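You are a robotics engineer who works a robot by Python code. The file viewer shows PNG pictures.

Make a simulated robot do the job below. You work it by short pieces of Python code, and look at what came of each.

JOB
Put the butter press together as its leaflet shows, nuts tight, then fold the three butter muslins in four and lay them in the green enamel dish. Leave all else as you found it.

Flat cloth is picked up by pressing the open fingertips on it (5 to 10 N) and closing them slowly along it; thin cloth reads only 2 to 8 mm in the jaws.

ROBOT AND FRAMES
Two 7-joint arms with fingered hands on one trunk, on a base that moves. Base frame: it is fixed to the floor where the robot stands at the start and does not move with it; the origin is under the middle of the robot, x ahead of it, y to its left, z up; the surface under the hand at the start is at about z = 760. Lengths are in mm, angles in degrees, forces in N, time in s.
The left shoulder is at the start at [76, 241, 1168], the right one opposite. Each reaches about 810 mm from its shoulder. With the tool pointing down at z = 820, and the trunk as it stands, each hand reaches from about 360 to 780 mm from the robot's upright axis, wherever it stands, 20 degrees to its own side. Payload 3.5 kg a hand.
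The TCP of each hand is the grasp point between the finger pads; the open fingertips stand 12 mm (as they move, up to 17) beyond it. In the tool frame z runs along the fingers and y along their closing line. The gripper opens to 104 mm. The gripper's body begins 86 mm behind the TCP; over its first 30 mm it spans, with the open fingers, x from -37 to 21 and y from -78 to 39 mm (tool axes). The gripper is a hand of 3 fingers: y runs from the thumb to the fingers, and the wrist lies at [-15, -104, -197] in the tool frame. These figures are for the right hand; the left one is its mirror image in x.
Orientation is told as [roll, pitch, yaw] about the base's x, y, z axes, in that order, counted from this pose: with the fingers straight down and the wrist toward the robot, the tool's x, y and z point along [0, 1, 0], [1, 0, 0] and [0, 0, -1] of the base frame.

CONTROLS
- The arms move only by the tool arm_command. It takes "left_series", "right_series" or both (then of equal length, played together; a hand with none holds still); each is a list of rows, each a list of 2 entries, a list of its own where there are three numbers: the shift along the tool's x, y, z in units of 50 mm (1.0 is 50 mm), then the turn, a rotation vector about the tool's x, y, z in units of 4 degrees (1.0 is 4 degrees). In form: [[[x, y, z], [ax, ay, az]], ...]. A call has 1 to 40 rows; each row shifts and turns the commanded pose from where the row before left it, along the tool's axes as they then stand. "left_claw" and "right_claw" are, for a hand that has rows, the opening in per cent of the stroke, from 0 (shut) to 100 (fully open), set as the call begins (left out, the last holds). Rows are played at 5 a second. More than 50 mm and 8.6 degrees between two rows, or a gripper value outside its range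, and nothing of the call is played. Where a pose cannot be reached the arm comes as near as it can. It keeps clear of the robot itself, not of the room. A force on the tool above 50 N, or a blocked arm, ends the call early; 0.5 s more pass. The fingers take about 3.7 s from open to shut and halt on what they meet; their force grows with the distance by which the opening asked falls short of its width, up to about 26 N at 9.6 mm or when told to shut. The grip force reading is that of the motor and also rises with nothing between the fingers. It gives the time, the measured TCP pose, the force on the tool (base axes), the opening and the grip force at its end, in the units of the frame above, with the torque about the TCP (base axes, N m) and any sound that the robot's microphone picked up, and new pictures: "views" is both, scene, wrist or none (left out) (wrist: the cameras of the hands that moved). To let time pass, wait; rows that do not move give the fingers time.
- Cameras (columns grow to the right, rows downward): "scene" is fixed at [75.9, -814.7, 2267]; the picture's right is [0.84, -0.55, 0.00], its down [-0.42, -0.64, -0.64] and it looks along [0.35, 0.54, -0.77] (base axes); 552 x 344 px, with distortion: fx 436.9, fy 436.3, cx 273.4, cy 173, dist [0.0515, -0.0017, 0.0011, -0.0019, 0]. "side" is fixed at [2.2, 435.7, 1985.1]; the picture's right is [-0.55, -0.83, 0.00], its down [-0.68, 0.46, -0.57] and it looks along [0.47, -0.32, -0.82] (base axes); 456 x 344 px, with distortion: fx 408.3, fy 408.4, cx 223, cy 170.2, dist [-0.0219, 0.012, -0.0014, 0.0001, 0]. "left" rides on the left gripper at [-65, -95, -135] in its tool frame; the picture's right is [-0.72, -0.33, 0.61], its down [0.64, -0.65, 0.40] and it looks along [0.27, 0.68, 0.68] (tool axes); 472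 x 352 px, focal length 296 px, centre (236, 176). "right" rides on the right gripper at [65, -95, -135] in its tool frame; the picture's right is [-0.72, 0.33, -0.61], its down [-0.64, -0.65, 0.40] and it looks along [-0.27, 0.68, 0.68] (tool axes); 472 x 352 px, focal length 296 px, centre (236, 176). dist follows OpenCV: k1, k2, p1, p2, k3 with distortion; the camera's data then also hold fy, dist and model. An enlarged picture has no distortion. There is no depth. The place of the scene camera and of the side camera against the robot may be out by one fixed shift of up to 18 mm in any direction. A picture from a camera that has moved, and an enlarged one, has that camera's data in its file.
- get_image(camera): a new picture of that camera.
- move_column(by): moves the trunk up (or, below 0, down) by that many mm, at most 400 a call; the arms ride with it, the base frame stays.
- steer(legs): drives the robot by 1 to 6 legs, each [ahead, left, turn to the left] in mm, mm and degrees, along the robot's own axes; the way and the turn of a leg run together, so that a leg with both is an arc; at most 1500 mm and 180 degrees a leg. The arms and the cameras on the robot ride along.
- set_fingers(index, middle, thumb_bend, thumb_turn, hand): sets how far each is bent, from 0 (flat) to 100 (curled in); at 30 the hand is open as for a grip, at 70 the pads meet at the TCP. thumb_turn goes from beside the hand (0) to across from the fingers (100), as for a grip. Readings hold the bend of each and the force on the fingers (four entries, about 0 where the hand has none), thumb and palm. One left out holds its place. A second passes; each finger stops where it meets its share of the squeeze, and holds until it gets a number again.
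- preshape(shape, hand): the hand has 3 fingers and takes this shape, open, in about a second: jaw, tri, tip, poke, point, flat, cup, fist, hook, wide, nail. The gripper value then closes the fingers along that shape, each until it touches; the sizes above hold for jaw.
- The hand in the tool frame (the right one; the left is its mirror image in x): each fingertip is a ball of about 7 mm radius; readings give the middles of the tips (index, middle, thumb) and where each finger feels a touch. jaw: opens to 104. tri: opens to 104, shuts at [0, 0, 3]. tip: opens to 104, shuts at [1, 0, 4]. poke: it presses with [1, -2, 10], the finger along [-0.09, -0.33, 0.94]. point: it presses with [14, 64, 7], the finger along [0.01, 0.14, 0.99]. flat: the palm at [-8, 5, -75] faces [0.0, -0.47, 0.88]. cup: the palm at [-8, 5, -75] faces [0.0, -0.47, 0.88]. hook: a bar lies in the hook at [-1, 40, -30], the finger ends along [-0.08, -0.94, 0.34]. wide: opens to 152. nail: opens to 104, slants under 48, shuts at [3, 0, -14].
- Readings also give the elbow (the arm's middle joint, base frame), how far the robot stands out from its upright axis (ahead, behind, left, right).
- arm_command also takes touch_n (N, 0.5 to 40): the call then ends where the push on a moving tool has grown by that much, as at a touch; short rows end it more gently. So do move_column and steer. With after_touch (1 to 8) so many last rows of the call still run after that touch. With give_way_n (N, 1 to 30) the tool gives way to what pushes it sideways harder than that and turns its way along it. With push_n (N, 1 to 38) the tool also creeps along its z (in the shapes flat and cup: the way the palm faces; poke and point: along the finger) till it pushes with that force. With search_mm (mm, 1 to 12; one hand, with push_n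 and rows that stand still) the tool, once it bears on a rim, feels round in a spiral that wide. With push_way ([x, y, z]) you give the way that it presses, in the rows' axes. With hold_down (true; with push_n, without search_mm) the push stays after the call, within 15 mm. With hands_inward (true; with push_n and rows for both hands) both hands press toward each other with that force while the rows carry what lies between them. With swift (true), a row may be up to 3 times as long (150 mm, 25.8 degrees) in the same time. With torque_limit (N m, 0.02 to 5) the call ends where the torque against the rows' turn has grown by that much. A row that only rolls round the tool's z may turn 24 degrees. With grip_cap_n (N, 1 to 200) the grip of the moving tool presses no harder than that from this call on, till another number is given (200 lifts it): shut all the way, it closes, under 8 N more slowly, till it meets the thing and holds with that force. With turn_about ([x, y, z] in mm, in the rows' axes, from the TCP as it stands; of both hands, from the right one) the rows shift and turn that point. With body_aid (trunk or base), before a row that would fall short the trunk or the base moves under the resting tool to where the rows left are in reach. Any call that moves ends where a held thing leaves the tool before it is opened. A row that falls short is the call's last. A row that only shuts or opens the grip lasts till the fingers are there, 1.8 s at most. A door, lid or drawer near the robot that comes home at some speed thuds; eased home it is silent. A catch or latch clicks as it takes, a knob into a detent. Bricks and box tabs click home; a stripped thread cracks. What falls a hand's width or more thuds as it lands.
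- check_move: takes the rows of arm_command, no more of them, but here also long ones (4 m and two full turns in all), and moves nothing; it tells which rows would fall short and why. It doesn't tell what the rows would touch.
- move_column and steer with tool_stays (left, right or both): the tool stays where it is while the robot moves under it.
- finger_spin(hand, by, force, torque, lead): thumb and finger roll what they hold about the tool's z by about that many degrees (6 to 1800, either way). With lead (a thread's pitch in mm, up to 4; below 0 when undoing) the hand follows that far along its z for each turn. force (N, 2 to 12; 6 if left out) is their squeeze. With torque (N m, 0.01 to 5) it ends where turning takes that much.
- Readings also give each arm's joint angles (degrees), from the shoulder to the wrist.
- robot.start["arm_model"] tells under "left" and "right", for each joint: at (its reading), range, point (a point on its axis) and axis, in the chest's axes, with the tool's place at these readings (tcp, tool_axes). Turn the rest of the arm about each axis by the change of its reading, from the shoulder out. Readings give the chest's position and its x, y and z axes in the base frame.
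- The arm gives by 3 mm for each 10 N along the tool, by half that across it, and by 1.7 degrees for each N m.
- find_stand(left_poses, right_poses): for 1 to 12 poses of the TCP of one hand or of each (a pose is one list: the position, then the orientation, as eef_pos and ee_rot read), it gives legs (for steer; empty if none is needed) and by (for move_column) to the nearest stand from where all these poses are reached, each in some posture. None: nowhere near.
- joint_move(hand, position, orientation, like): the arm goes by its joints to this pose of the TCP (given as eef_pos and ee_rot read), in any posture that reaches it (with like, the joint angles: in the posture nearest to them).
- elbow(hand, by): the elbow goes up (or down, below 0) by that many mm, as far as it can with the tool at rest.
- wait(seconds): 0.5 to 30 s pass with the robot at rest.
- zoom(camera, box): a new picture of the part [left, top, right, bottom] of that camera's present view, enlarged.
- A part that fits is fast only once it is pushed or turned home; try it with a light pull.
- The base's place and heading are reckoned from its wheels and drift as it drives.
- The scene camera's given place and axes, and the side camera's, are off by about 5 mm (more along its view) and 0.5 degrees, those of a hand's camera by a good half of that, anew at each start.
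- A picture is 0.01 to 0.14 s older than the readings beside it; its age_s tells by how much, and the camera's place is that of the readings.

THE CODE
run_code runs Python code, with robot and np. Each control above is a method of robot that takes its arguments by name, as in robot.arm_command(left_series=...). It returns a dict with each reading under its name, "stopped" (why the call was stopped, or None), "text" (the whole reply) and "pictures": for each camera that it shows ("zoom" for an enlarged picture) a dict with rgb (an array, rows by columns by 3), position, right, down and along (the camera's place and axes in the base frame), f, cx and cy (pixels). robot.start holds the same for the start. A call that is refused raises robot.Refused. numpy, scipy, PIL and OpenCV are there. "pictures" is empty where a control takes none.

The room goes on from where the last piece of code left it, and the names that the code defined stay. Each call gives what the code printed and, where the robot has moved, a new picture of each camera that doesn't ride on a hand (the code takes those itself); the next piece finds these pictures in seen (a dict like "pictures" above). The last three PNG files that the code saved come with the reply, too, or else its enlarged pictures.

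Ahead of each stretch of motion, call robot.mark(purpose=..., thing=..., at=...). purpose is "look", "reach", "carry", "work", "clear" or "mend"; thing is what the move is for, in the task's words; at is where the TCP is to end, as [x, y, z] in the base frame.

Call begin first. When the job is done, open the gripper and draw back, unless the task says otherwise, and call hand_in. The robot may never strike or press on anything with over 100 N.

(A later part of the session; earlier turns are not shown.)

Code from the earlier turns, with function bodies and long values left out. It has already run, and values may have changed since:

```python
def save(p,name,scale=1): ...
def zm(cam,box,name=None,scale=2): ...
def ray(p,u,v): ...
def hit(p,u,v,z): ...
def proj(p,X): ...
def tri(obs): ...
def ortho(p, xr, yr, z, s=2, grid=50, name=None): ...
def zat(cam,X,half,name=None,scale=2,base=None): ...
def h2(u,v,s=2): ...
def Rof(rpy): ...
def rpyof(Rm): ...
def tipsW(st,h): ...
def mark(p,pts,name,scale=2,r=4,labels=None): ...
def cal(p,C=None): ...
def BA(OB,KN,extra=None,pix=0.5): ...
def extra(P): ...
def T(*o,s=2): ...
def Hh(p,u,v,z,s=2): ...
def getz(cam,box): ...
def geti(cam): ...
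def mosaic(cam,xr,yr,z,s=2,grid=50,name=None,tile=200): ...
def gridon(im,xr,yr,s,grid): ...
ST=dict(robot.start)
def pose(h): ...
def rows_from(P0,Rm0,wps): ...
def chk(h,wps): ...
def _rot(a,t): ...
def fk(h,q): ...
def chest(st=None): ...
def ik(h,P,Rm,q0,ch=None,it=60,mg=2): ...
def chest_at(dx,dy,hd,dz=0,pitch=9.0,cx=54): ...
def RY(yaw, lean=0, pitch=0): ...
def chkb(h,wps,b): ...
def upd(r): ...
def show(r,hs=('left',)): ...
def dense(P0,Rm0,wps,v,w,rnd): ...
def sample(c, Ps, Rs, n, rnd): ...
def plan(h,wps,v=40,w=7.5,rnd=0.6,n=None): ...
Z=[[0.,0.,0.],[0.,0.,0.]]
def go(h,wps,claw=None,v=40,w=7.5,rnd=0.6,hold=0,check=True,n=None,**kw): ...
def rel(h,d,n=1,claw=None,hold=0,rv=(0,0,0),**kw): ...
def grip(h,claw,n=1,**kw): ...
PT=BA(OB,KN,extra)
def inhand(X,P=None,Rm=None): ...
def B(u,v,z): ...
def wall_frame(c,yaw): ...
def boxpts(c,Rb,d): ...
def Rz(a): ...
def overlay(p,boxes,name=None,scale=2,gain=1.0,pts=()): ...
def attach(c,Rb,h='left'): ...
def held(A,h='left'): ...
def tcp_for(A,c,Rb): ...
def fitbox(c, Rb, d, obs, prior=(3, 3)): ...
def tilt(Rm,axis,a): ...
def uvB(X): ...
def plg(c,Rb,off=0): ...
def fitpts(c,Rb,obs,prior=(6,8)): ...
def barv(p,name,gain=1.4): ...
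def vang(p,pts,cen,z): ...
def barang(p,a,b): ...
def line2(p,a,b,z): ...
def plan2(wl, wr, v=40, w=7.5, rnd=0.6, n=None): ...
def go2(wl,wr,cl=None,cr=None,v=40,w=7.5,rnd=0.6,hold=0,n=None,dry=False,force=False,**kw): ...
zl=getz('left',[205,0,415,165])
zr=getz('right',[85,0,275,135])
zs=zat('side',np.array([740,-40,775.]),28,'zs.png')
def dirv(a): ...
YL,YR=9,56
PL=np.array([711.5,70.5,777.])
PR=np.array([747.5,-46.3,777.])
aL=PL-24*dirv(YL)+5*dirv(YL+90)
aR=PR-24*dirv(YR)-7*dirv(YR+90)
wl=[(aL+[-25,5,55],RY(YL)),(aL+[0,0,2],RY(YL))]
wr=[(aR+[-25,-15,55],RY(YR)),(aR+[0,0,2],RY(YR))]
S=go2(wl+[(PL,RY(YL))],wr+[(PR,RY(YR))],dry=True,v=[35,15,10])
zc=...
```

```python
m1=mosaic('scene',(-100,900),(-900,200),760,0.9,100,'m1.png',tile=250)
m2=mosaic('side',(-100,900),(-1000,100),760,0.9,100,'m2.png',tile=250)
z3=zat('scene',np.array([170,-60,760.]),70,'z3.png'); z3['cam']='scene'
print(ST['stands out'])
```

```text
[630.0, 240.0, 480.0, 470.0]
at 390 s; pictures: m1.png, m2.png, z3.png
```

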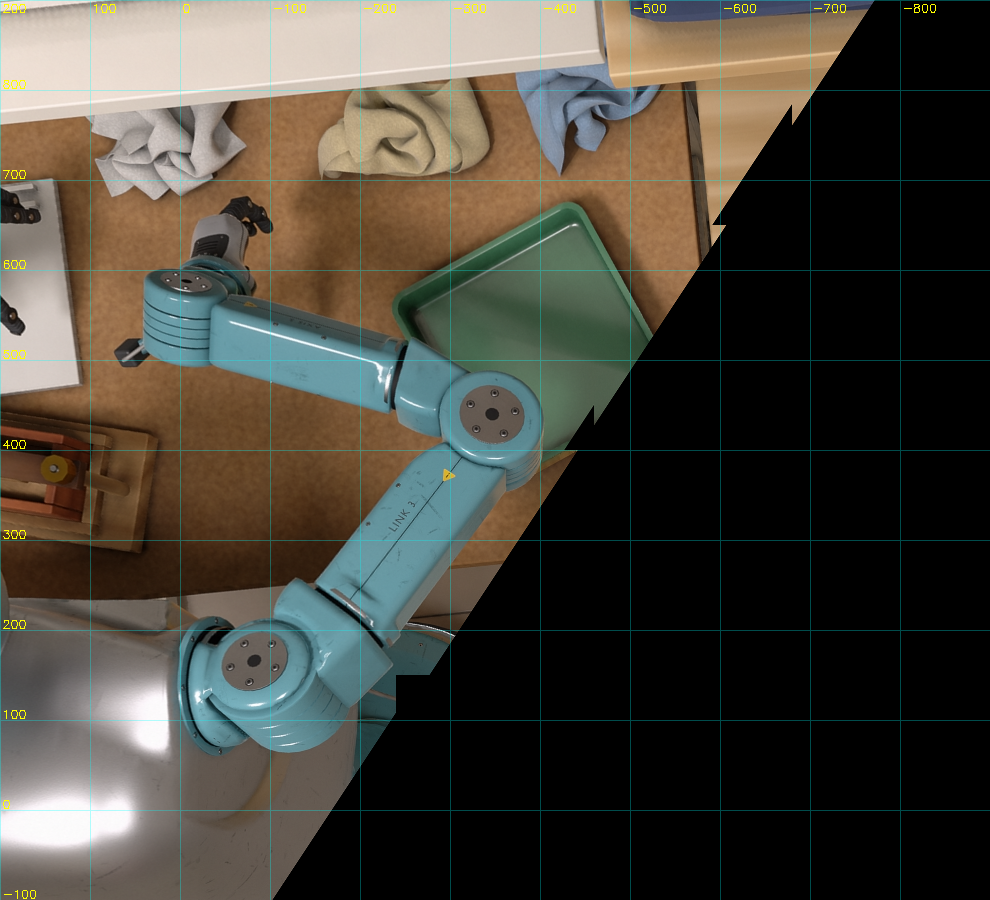

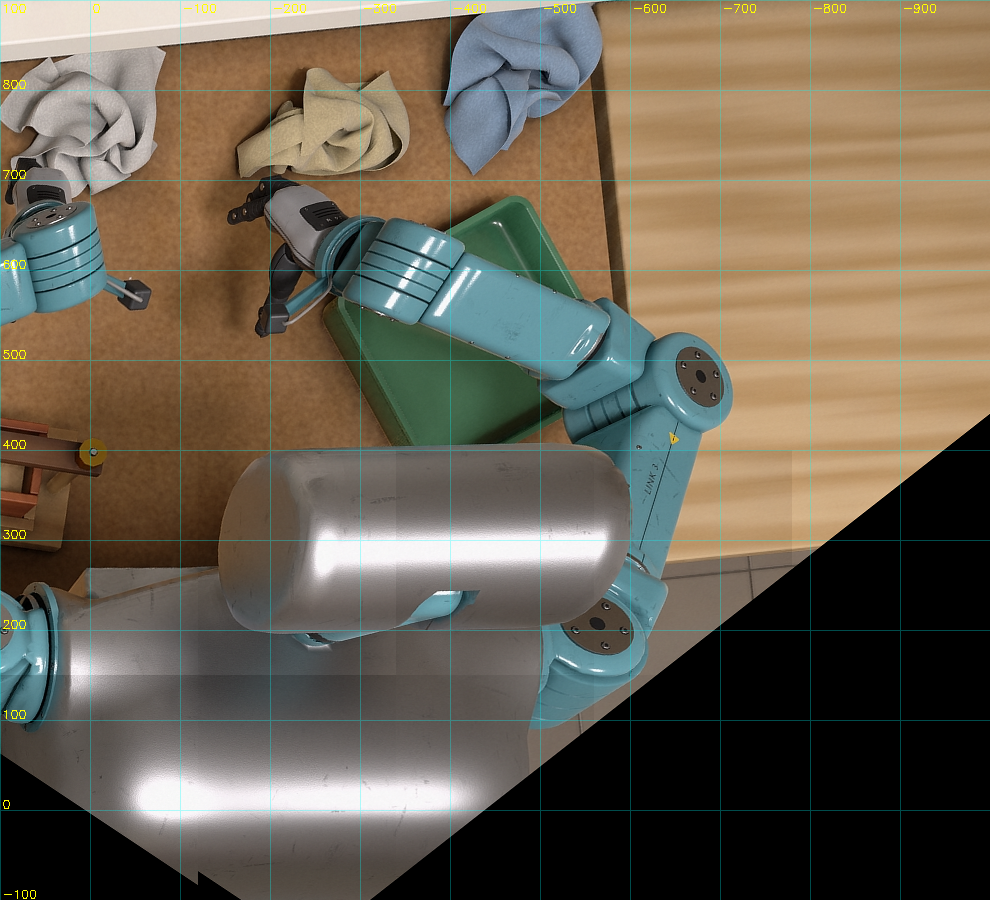

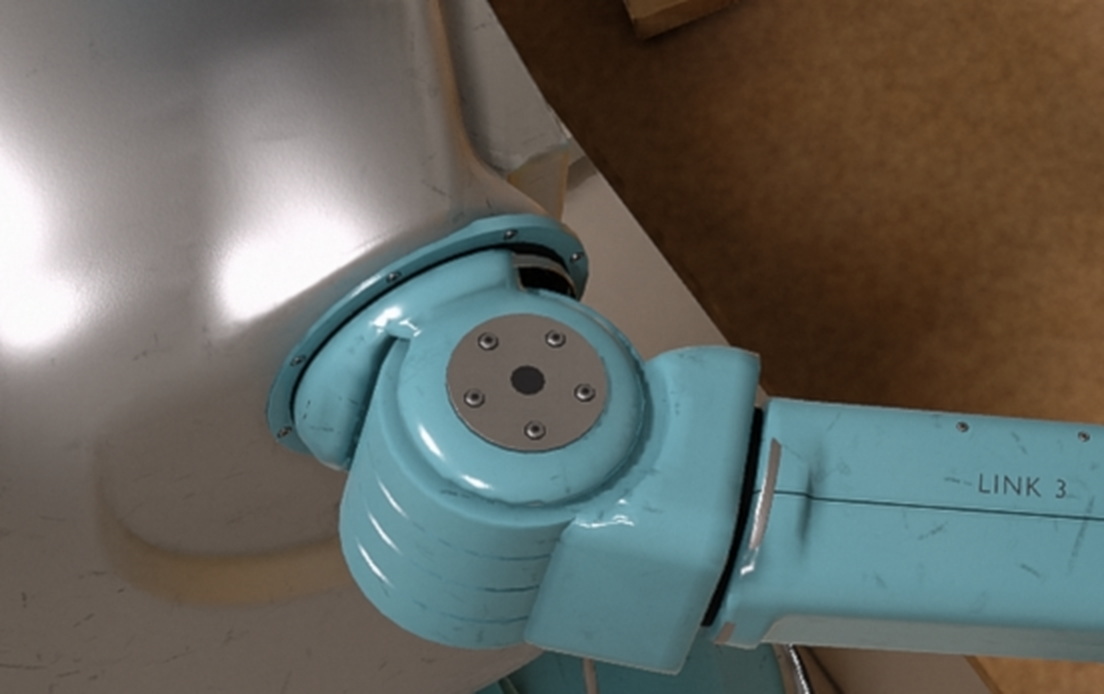

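```python
def base_now():
    b=ST['robot x, y, heading']; return np.array(b,float)
def chest_at(bx,by,hd,dz=0):
    b=base_now(); cp,cR=chest(); R0=Rz(b[2]); R1=Rz(hd)
    return np.array([bx,by,dz])+R1@R0.T@(cp-np.array([b[0],b[1],0])), R1@R0.T@cR
def joints_w(h,q,ch):
    p,Rr,pts,axs=fk(h,q); return ch[0]+pts@ch[1].T
for b in [(45,-250,20),(45,-200,15),(45,-150,10),(45,-220,20)]:
    ch=chest_at(*b); print(b)
    for h,P_,R_ in (('left',PL,RY(YL)),('right',PR,RY(YR))):
        q,e,er,el=ik(h,P_,R_,ST[h+'_joint angles'],ch); print('  ',h,q.round(0),round(e,1),round(er,1),el.round(0))
print(base_now(), ST['left_elbow'], ST['right_elbow'], ST['left_joint angles'], ST['right_joint angles'])
```

```text
(45, -250, 20)
   left [ 85.   8. -69.  47.  46. -57.  30.] 0.1 0.0 [331. 121. 988.]
   right [ 88.   4. -70.  35.  70. -50.  -9.] 0.0 0.0 [ 500. -334. 1001.]
(45, -200, 15)
   left [ 82.  14. -69.  61.  40. -63.  42.] 0.1 0.0 [347. 175. 976.]
   right [ 87.   4. -71.  37.  73. -51. -13.] 0.0 0.0 [ 491. -324. 1000.]
(45, -150, 10)
   left [ 80.  18. -69.  70.  36. -69.  51.] 0.0 0.0 [368. 216. 969.]
   right [ 87.   3. -71.  37.  76. -51. -18.] 0.0 0.0 [ 478. -307. 1000.]
(45, -220, 20)
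   left [ 85.   5. -69.  49.  43. -58.  35.] 0.0 0.0 [335. 140. 986.]
   right [ 86.  12. -71.  47.  70. -51.  -5.] 0.1 0.0 [ 511. -346.  993.]
[ 20.  -19.7   0.3] [362.0, 385.0, 984.0] [370.0, -418.0, 987.0] [79.7, 37.7, -65.0, 117.8, 42.7, -91.4, 63.2] [81.2, 36.5, -69.6, 118.1, 42.8, -89.5, 61.2]
at 390 s; pictures: none, as the robot has not moved
```

```python
robot.mark(purpose='reach',thing='grey butter muslin',at=[float(v) for v in PL])
r=upd(robot.steer(legs=[[-12,-230,19.7]])); show(r,('left','right')); print(base_now(), r['left_elbow'], r['right_elbow'], r['chest position'])
pl=geti('left'); pr=geti('right'); save(pl,'l.png',2); save(pr,'r.png',2)
```

```text
t 392.5 stopped: None
left pos [518.3, 62.0, 860.7] rot [0.1, 0.1, 14.4] F [-0.6, -0.5, 0.0] T [0.06, -0.08, 0.02] gap 98.1 gf 0.0 tips [[-5.9, 56.0, 4.5], [11.0, 59.3, 4.2], [-0.2, -59.6, 0.8]] ff [0.0, 0.0, 0.1, 0.0, 0.0, 0.0] q [79.7, 37.7, -65.0, 117.8, 42.7, -91.4, 63.2]
right pos [591.0, -172.8, 846.9] rot [-2.4, 1.0, 30.1] F [-0.2, 0.5, -0.2] T [-0.06, -0.07, -0.05] gap 97.0 gf 0.0 tips [[6.8, 58.8, 2.9], [-11.0, 59.1, 4.5], [0.6, -60.0, 1.0]] ff [0.0, 0.1, 0.0, 0.0, 0.0, 0.0] q [81.2, 36.5, -69.6, 118.1, 42.8, -89.5, 61.2]

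[  44.1 -247.    19.6] [235.0, 252.0, 984.0] [508.0, -503.0, 987.0] [128.9, -214.6, 1083.6]
at 394 s; pictures: scene, side, l.png, r.png
```

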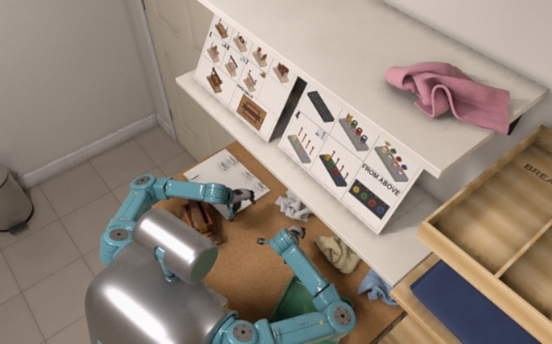

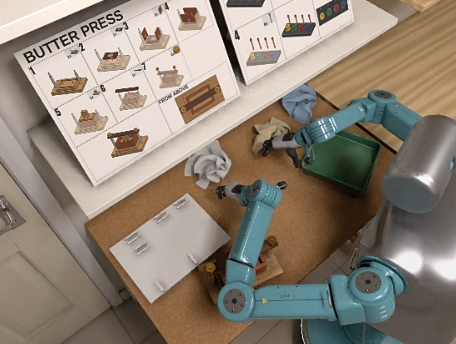

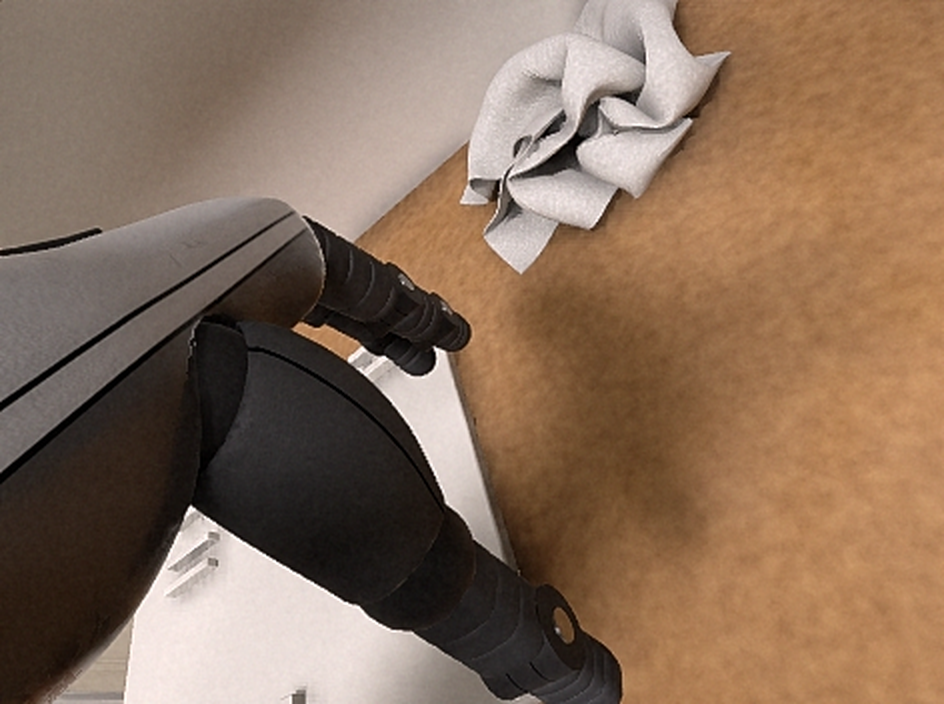

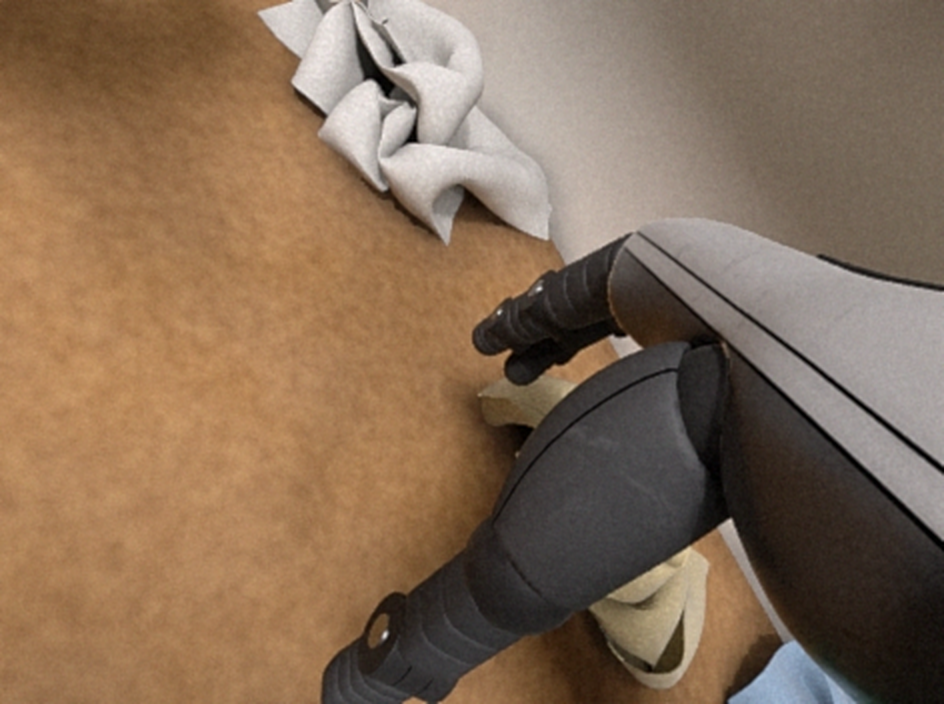

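```python
print(Hh(pl,521,273,760.5),Hh(pl,730,52,760.5))
print(Hh(pr,258,12,760.5),Hh(pr,448,245,760.5),Hh(pr,549,239,761))
print(T((pl,521,273),(pr,258,12)),T((pl,730,52),(pr,448,245)))
print('before: g1 (681.5,76.1) g4 (737.9,-73.5) g3 (840,-84)')
```

```text
[679.9  82.4 760.5] [737.3 -66.7 760.5]
[680.1  82.5 760.5] [738.1 -66.9 760.5] [840.9 -74.8 761. ]
(array([680. ,  82.4, 760.5]), array([0.1, 0.1])) (array([738.3, -66.8, 760. ]), array([0.2, 0.2]))
before: g1 (681.5,76.1) g4 (737.9,-73.5) g3 (840,-84)
at 394 s; pictures: none, as the robot has not moved
```

```python
OFF=np.array([-0.5,6.5,0])
PL=np.array([710.0,76.8,777.]); PR=np.array([747.5,-39.6,777.])
aL=PL-24*dirv(YL)+5*dirv(YL+90); aR=PR-24*dirv(YR)-7*dirv(YR+90)
wl=[(aL+[-25,5,55],RY(YL)),(aL+[0,0,2],RY(YL))]
wr=[(aR+[-25,-20,55],RY(YR)),(aR+[0,0,2],RY(YR))]
S=go2(wl+[(PL,RY(YL))],wr+[(PR,RY(YR))],dry=True,v=[35,15,10])
if S is not None:
    robot.mark(purpose='reach',thing='grey butter muslin',at=[float(v) for v in PL])
    r=go2(wl,wr,cl=26,cr=26,v=[22,10],w=5)
    pl=geti('left'); pr=geti('right'); save(pl,'l.png',2); save(pr,'r.png',2)
    zc=zat('scene',np.array([730,10,775.]),34,'zc.png'); zc['cam']='scene'
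```

```text
ok 14 rows
t 399.7 stopped: None
left pos [685.7, 78.2, 778.8] rot [0.1, 0.1, 9.1] F [-0.3, 0.1, 0.4] T [-0.01, 0.01, 0.0] gap 27.2 gf 0.1 tips [[-6.4, 20.4, 3.0], [11.3, 19.9, 4.2], [0.0, -21.4, 2.8]] ff [0.1, 0.1, 0.1, 0.1, 0.0, 0.1] q [81.7, 14.7, -67.9, 61.7, 42.3, -62.2, 36.4]
right pos [740.1, -64.7, 778.7] rot [0.0, 0.0, 55.8] F [-0.7, 0.5, -0.6] T [-0.03, -0.11, -0.04] gap 26.3 gf 0.0 tips [[5.3, 20.8, 3.5], [-10.8, 21.0, 4.5], [0.5, -21.1, 2.7]] ff [0.1, 0.0, 0.0, 0.0, 0.1, 0.0] q [83.9, 10.8, -66.4, 49.2, 64.0, -53.9, -2.9]
left joints allow a turn about the tool's z of: [50.0, -60.0] | right joints allow a turn about the tool's z of: [80.0, -20.0]
elbows [313.1, 159.0, 975.0] [508.0, -368.0, 985.0]
at 400 s; pictures: scene, side, l.png, r.png, zc.png
```

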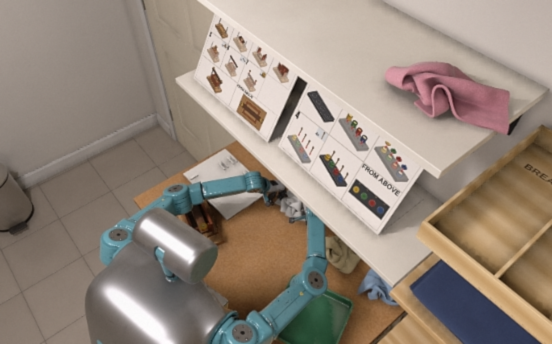

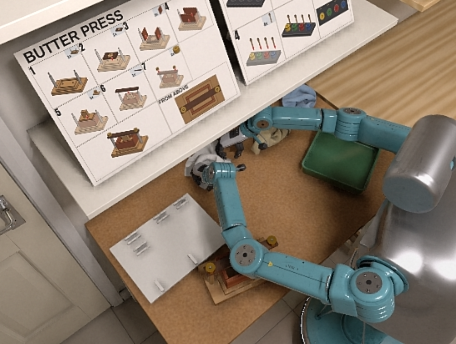

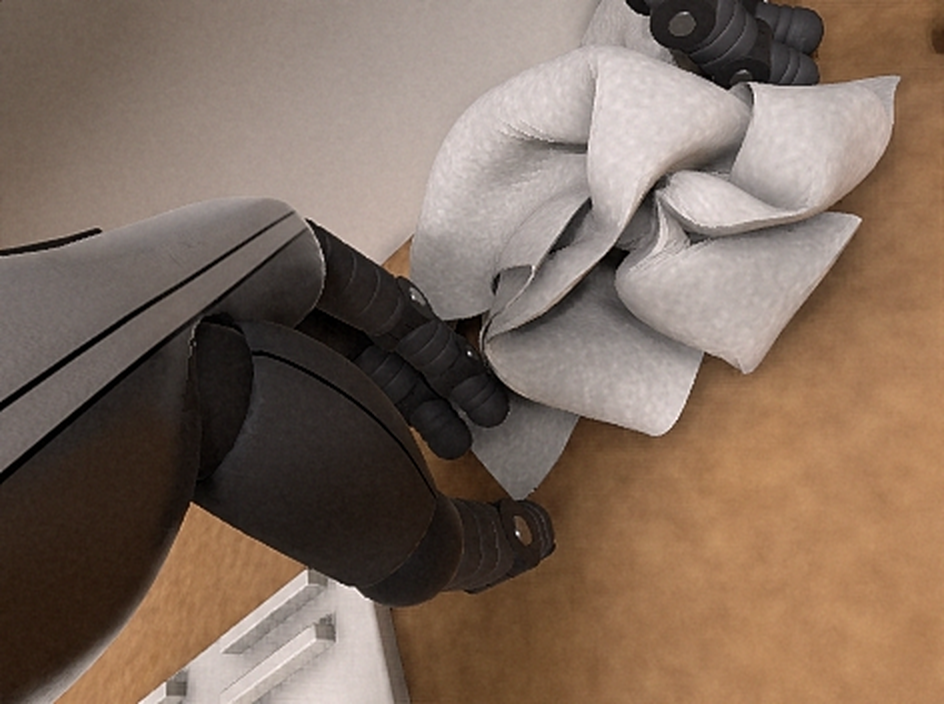

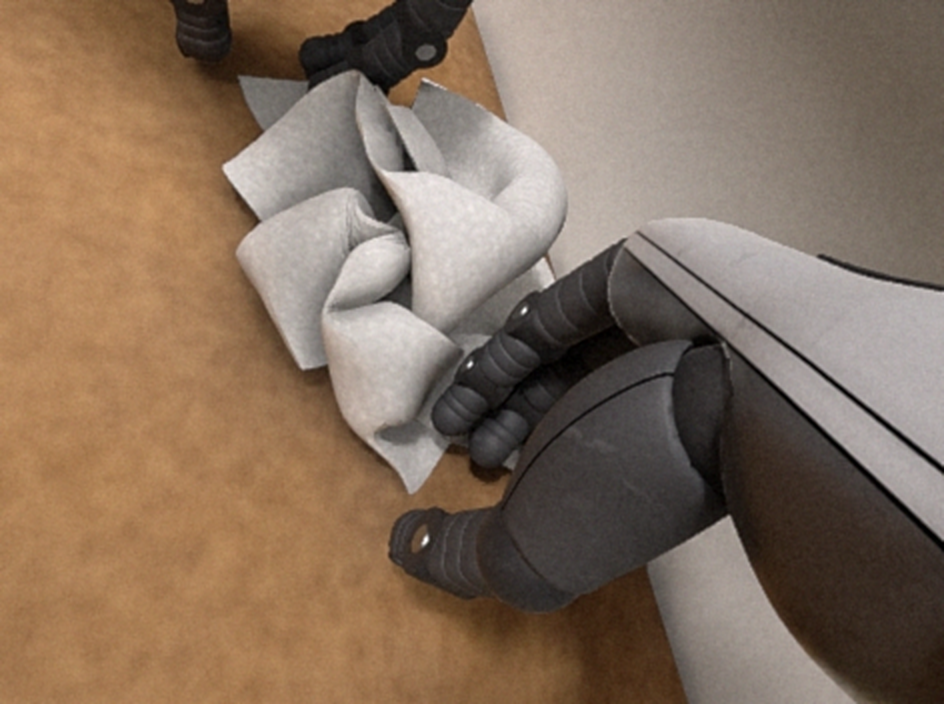

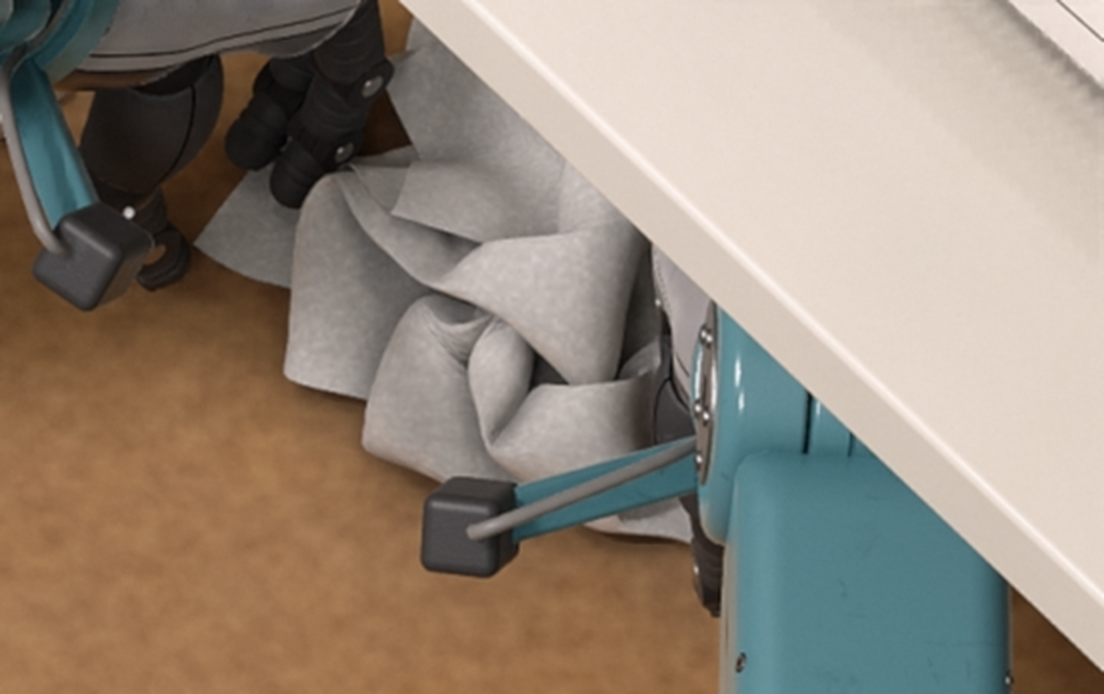

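```python
def hz(h,name,half=60,c=None):
    b=geti(h); P,Rm=pose(h); u,v=proj(cal(b),P+Rm@np.array([0,0,5.]) if c is None else np.array(c,float))
    hh=half*352/472
    u=min(max(u,half),472-half); v=min(max(v,hh),352-hh)
    p=getz(h,[float(u-half),float(v-hh),float(u+half),float(v+hh)]); p['cam']=h; save(p,name,2); return p
zl=hz('left','zl.png',70); zr=hz('right','zr.png',70)
zl2=hz('left','zl2.png',70,c=[745,-50,775])
```

```text
at 400 s; pictures: zl.png, zr.png, zl2.png
```

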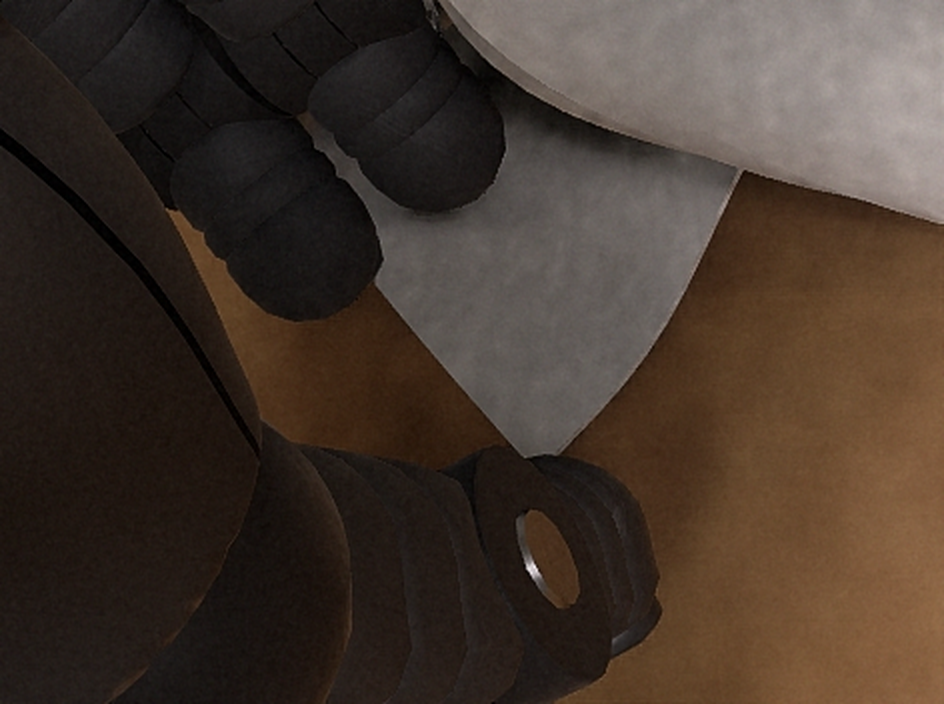

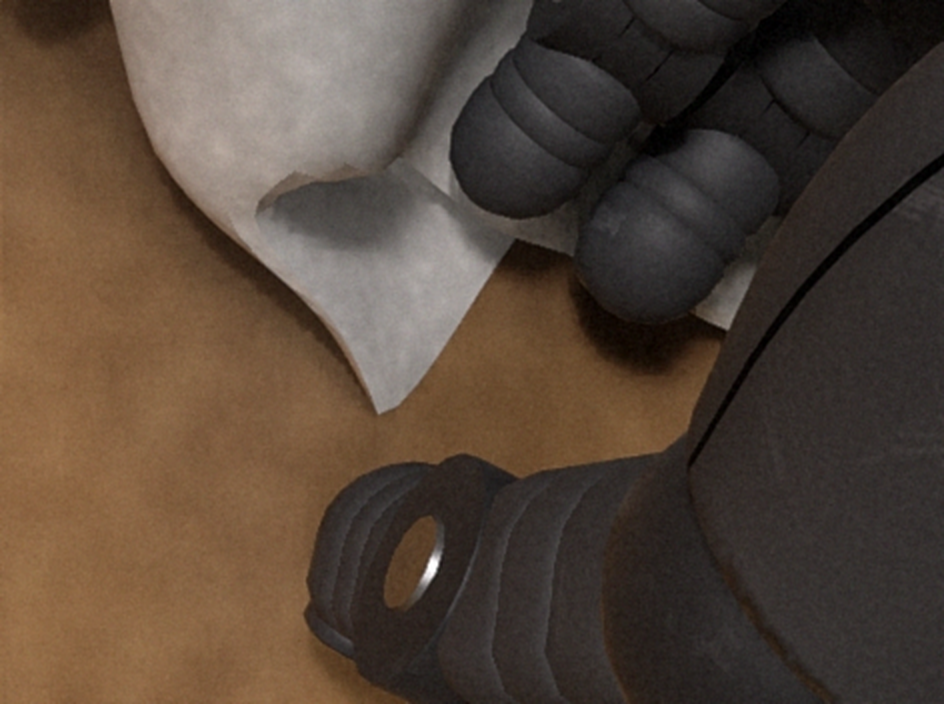

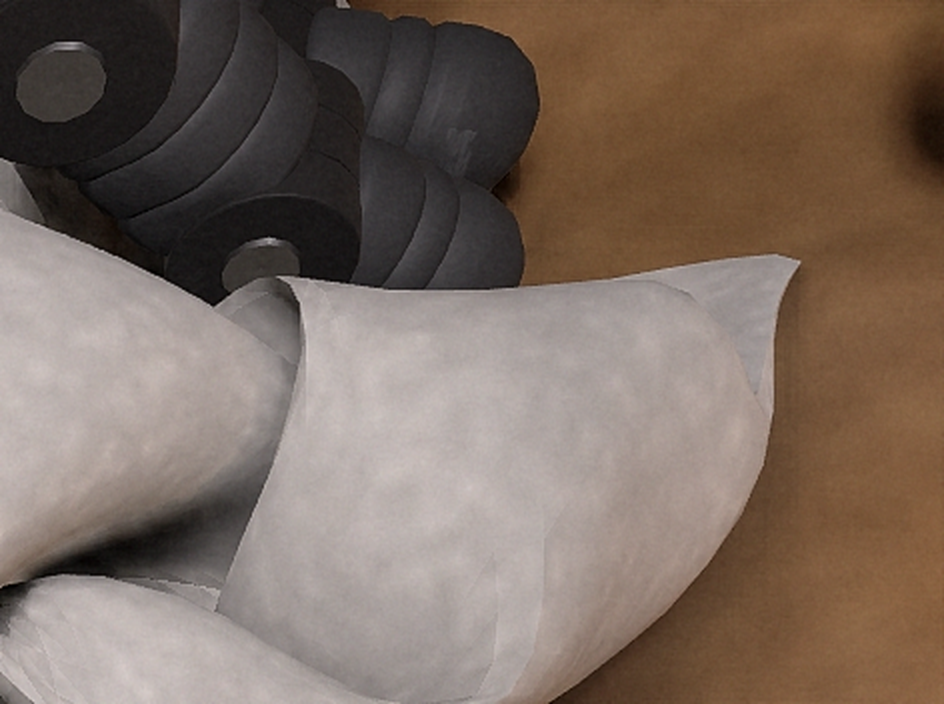

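```python
robot.mark(purpose='reach',thing='grey butter muslin',at=[710.,76.,772.])
r=go('left',[(np.array([700,76.5,776.]),RY(YL)),(np.array([711,76.,775.]),RY(YL))],v=7,rnd=0.3)
zl=hz('left','zl.png',70); pr=geti('right'); save(pr,'r.png',2)
```

```text
t 401.0 stopped: None
left pos [710.1, 75.1, 774.7] rot [0.1, 0.2, 9.1] F [-0.2, -0.2, -0.3] T [0.06, -0.05, 0.0] gap 27.2 gf 0.0 tips [[-6.4, 20.4, 3.0], [11.3, 19.9, 4.2], [0.0, -21.4, 2.8]] ff [0.0, 0.0, 0.0, 0.1, 0.0, 0.0] q [83.7, 8.2, -67.2, 48.9, 43.8, -58.0, 31.2]
left joints allow a turn about the tool's z of: [30.0, -40.0]
at 401 s; pictures: scene, side, zl.png, r.png
```

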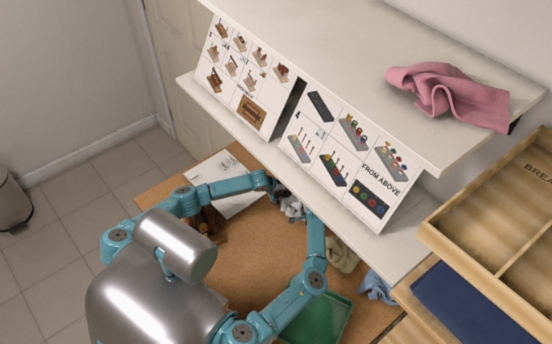

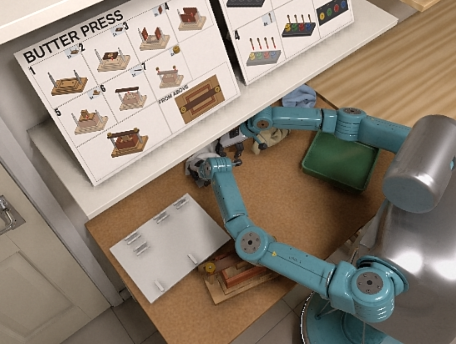

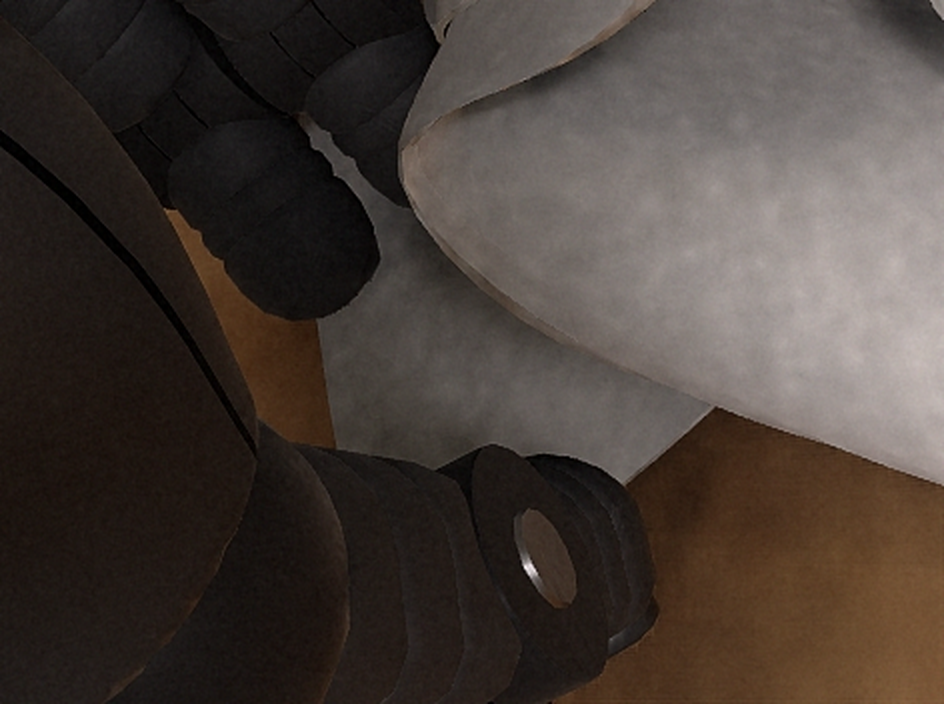

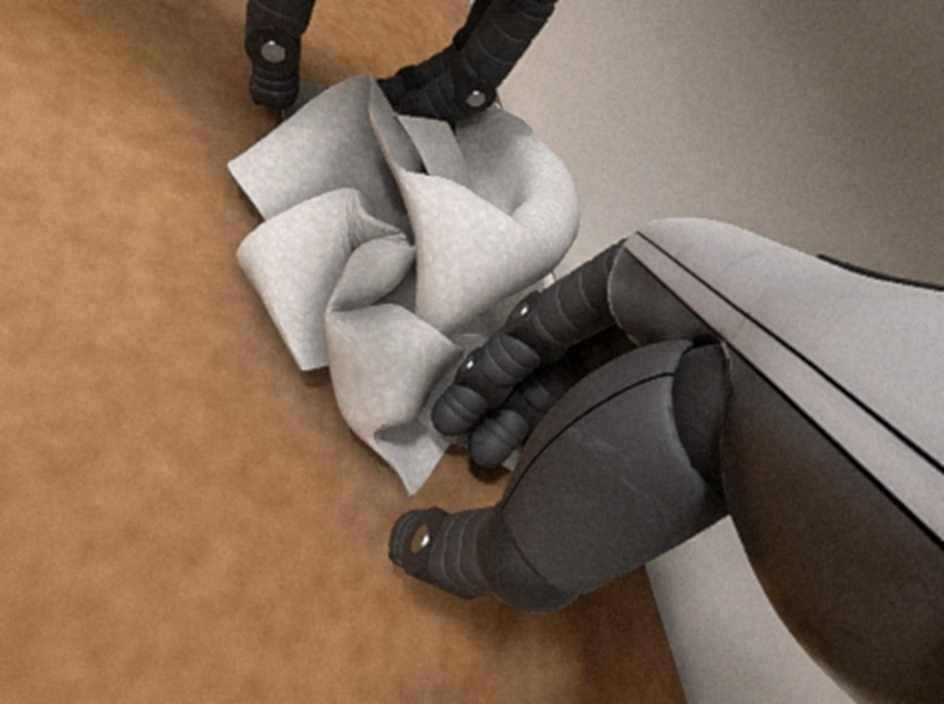

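```python
robot.mark(purpose='reach',thing='grey butter muslin',at=[710.,75.,771.])
r=upd(robot.arm_command(left_series=[Z]*4,push_n=7)); show(r,('left',))
r=upd(robot.arm_command(left_series=[Z]*6,left_claw=0,push_n=7)); show(r,('left',))
zl=hz('left','zl.png',70); pr=geti('right'); save(pr,'r.png',2)
zc=zat('scene',np.array([730,10,775.]),34,'zc.png'); zc['cam']='scene'
```

```text
t 402.2 stopped: None
left pos [710.9, 75.2, 771.2] rot [0.0, -0.1, 9.1] F [-2.1, -0.3, 7.9] T [0.08, 0.01, 0.08] gap 27.5 gf 0.1 tips [[-6.4, 20.4, 3.0], [11.3, 19.9, 4.2], [0.0, -21.4, 2.8]] ff [0.0, 0.0, 0.0, 0.0, 5.8, 0.0] q [83.3, 7.8, -67.1, 47.9, 43.6, -57.0, 30.8]
left_mean force: [-1.04, -0.26, 3.29] | left_touch: [-, -, [-3.7, -25.5, 11.3]] | right_mean force: [-0.73, 0.34, -0.56] | left joints allow a turn about the tool's z of: [30.0, -40.0]
t 404.8 stopped: None
left pos [710.8, 74.4, 770.7] rot [-0.1, -0.2, 9.0] F [-3.1, -1.8, 6.7] T [0.11, 0.0, 0.04] gap 0.0 gf 26.1 tips [[-7.5, 5.4, 3.6], [9.7, -2.0, 2.6], [-0.3, -0.8, 1.9]] ff [0.1, 0.1, 0.1, 0.0, 0.1, 0.0] q [83.1, 8.0, -67.1, 48.3, 43.5, -56.9, 30.9]
left_mean force: [0.63, -0.21, 6.73] | right_mean force: [-0.57, 0.2, -0.26] | left joints allow a turn about the tool's z of: [30.0, -40.0]
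at 405 s; pictures: scene, side, zl.png, r.png, zc.png
```

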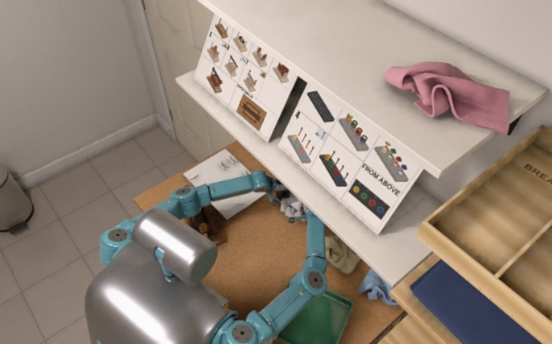

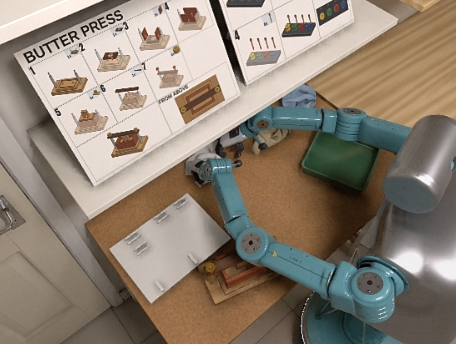

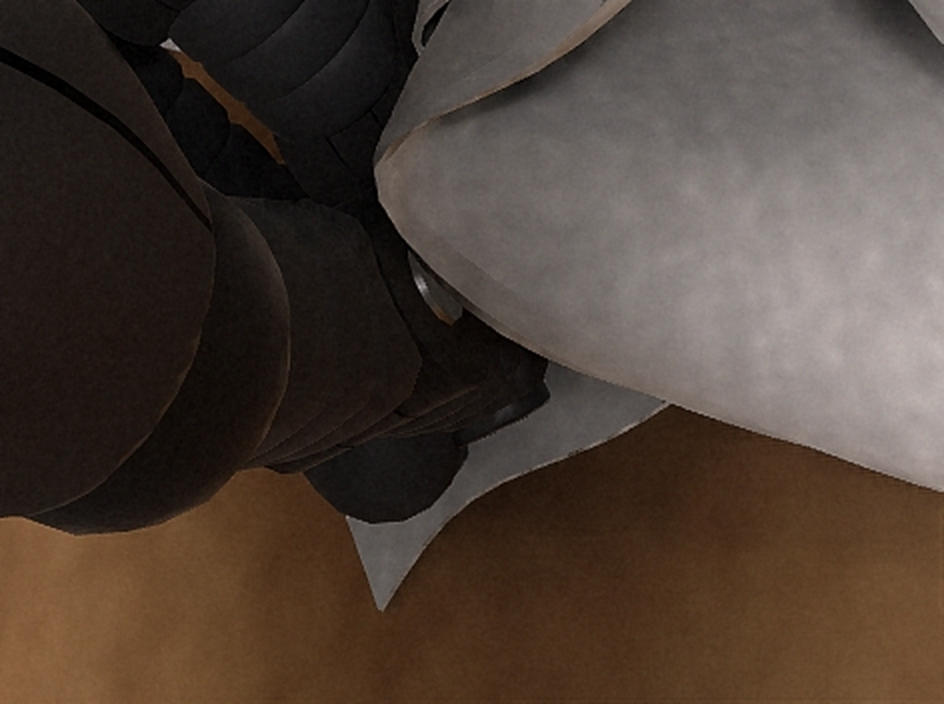

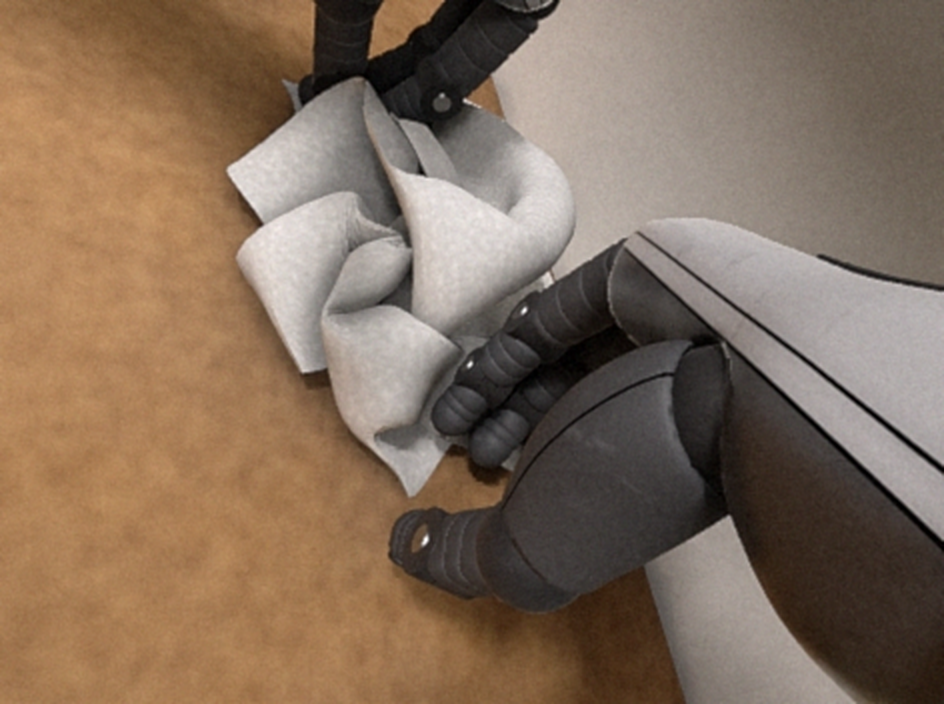

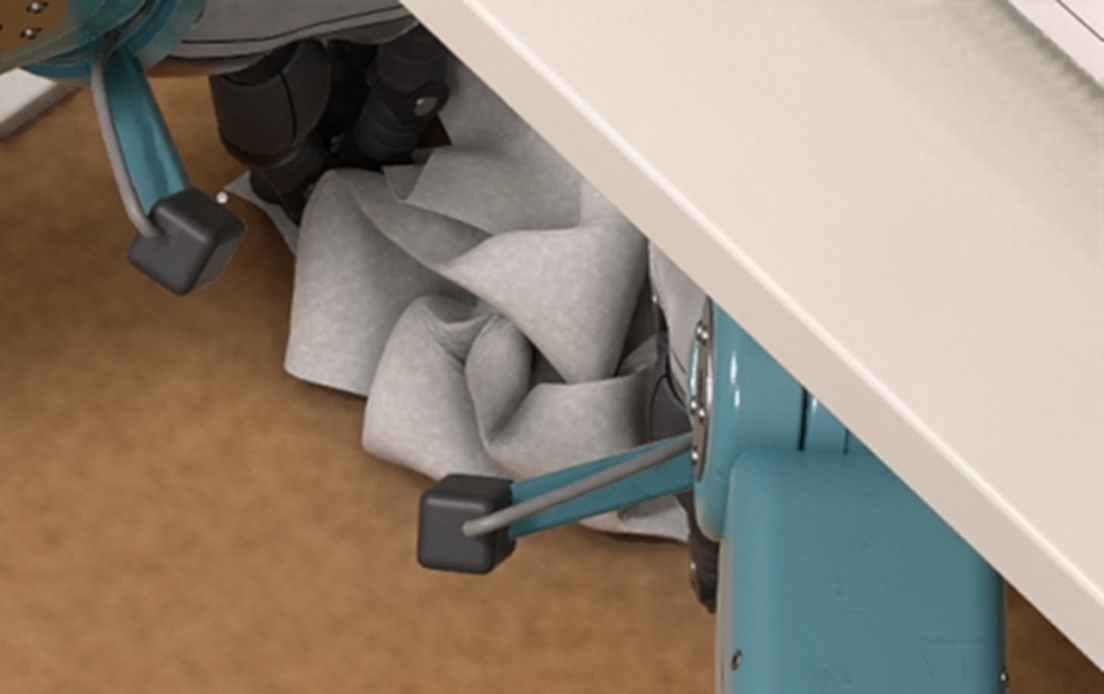

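```python
robot.mark(purpose='work',thing='grey butter muslin',at=[702.,82.,798.])
r=rel('left',[-8,8,27],n=4)
zl=hz('left','zl.png',70); pr=geti('right'); save(pr,'r.png',2)
zc=zat('scene',np.array([730,10,775.]),34,'zc.png'); zc['cam']='scene'
```

```text
t 406.0 stopped: None
left pos [702.9, 83.9, 794.0] rot [0.0, 0.0, 9.1] F [-0.2, -0.7, -0.6] T [0.11, -0.08, 0.04] gap 0.0 gf 8.2 tips [[-7.2, 5.6, 4.6], [11.1, -1.3, 1.7], [-0.3, -0.8, 1.9]] ff [0.1, 0.0, 0.1, 0.0, 0.1, 0.1] q [84.1, 11.5, -66.0, 54.7, 44.0, -61.3, 31.8]
left joints allow a turn about the tool's z of: [40.0, -50.0]
at 406 s; pictures: scene, side, zl.png, r.png, zc.png
```

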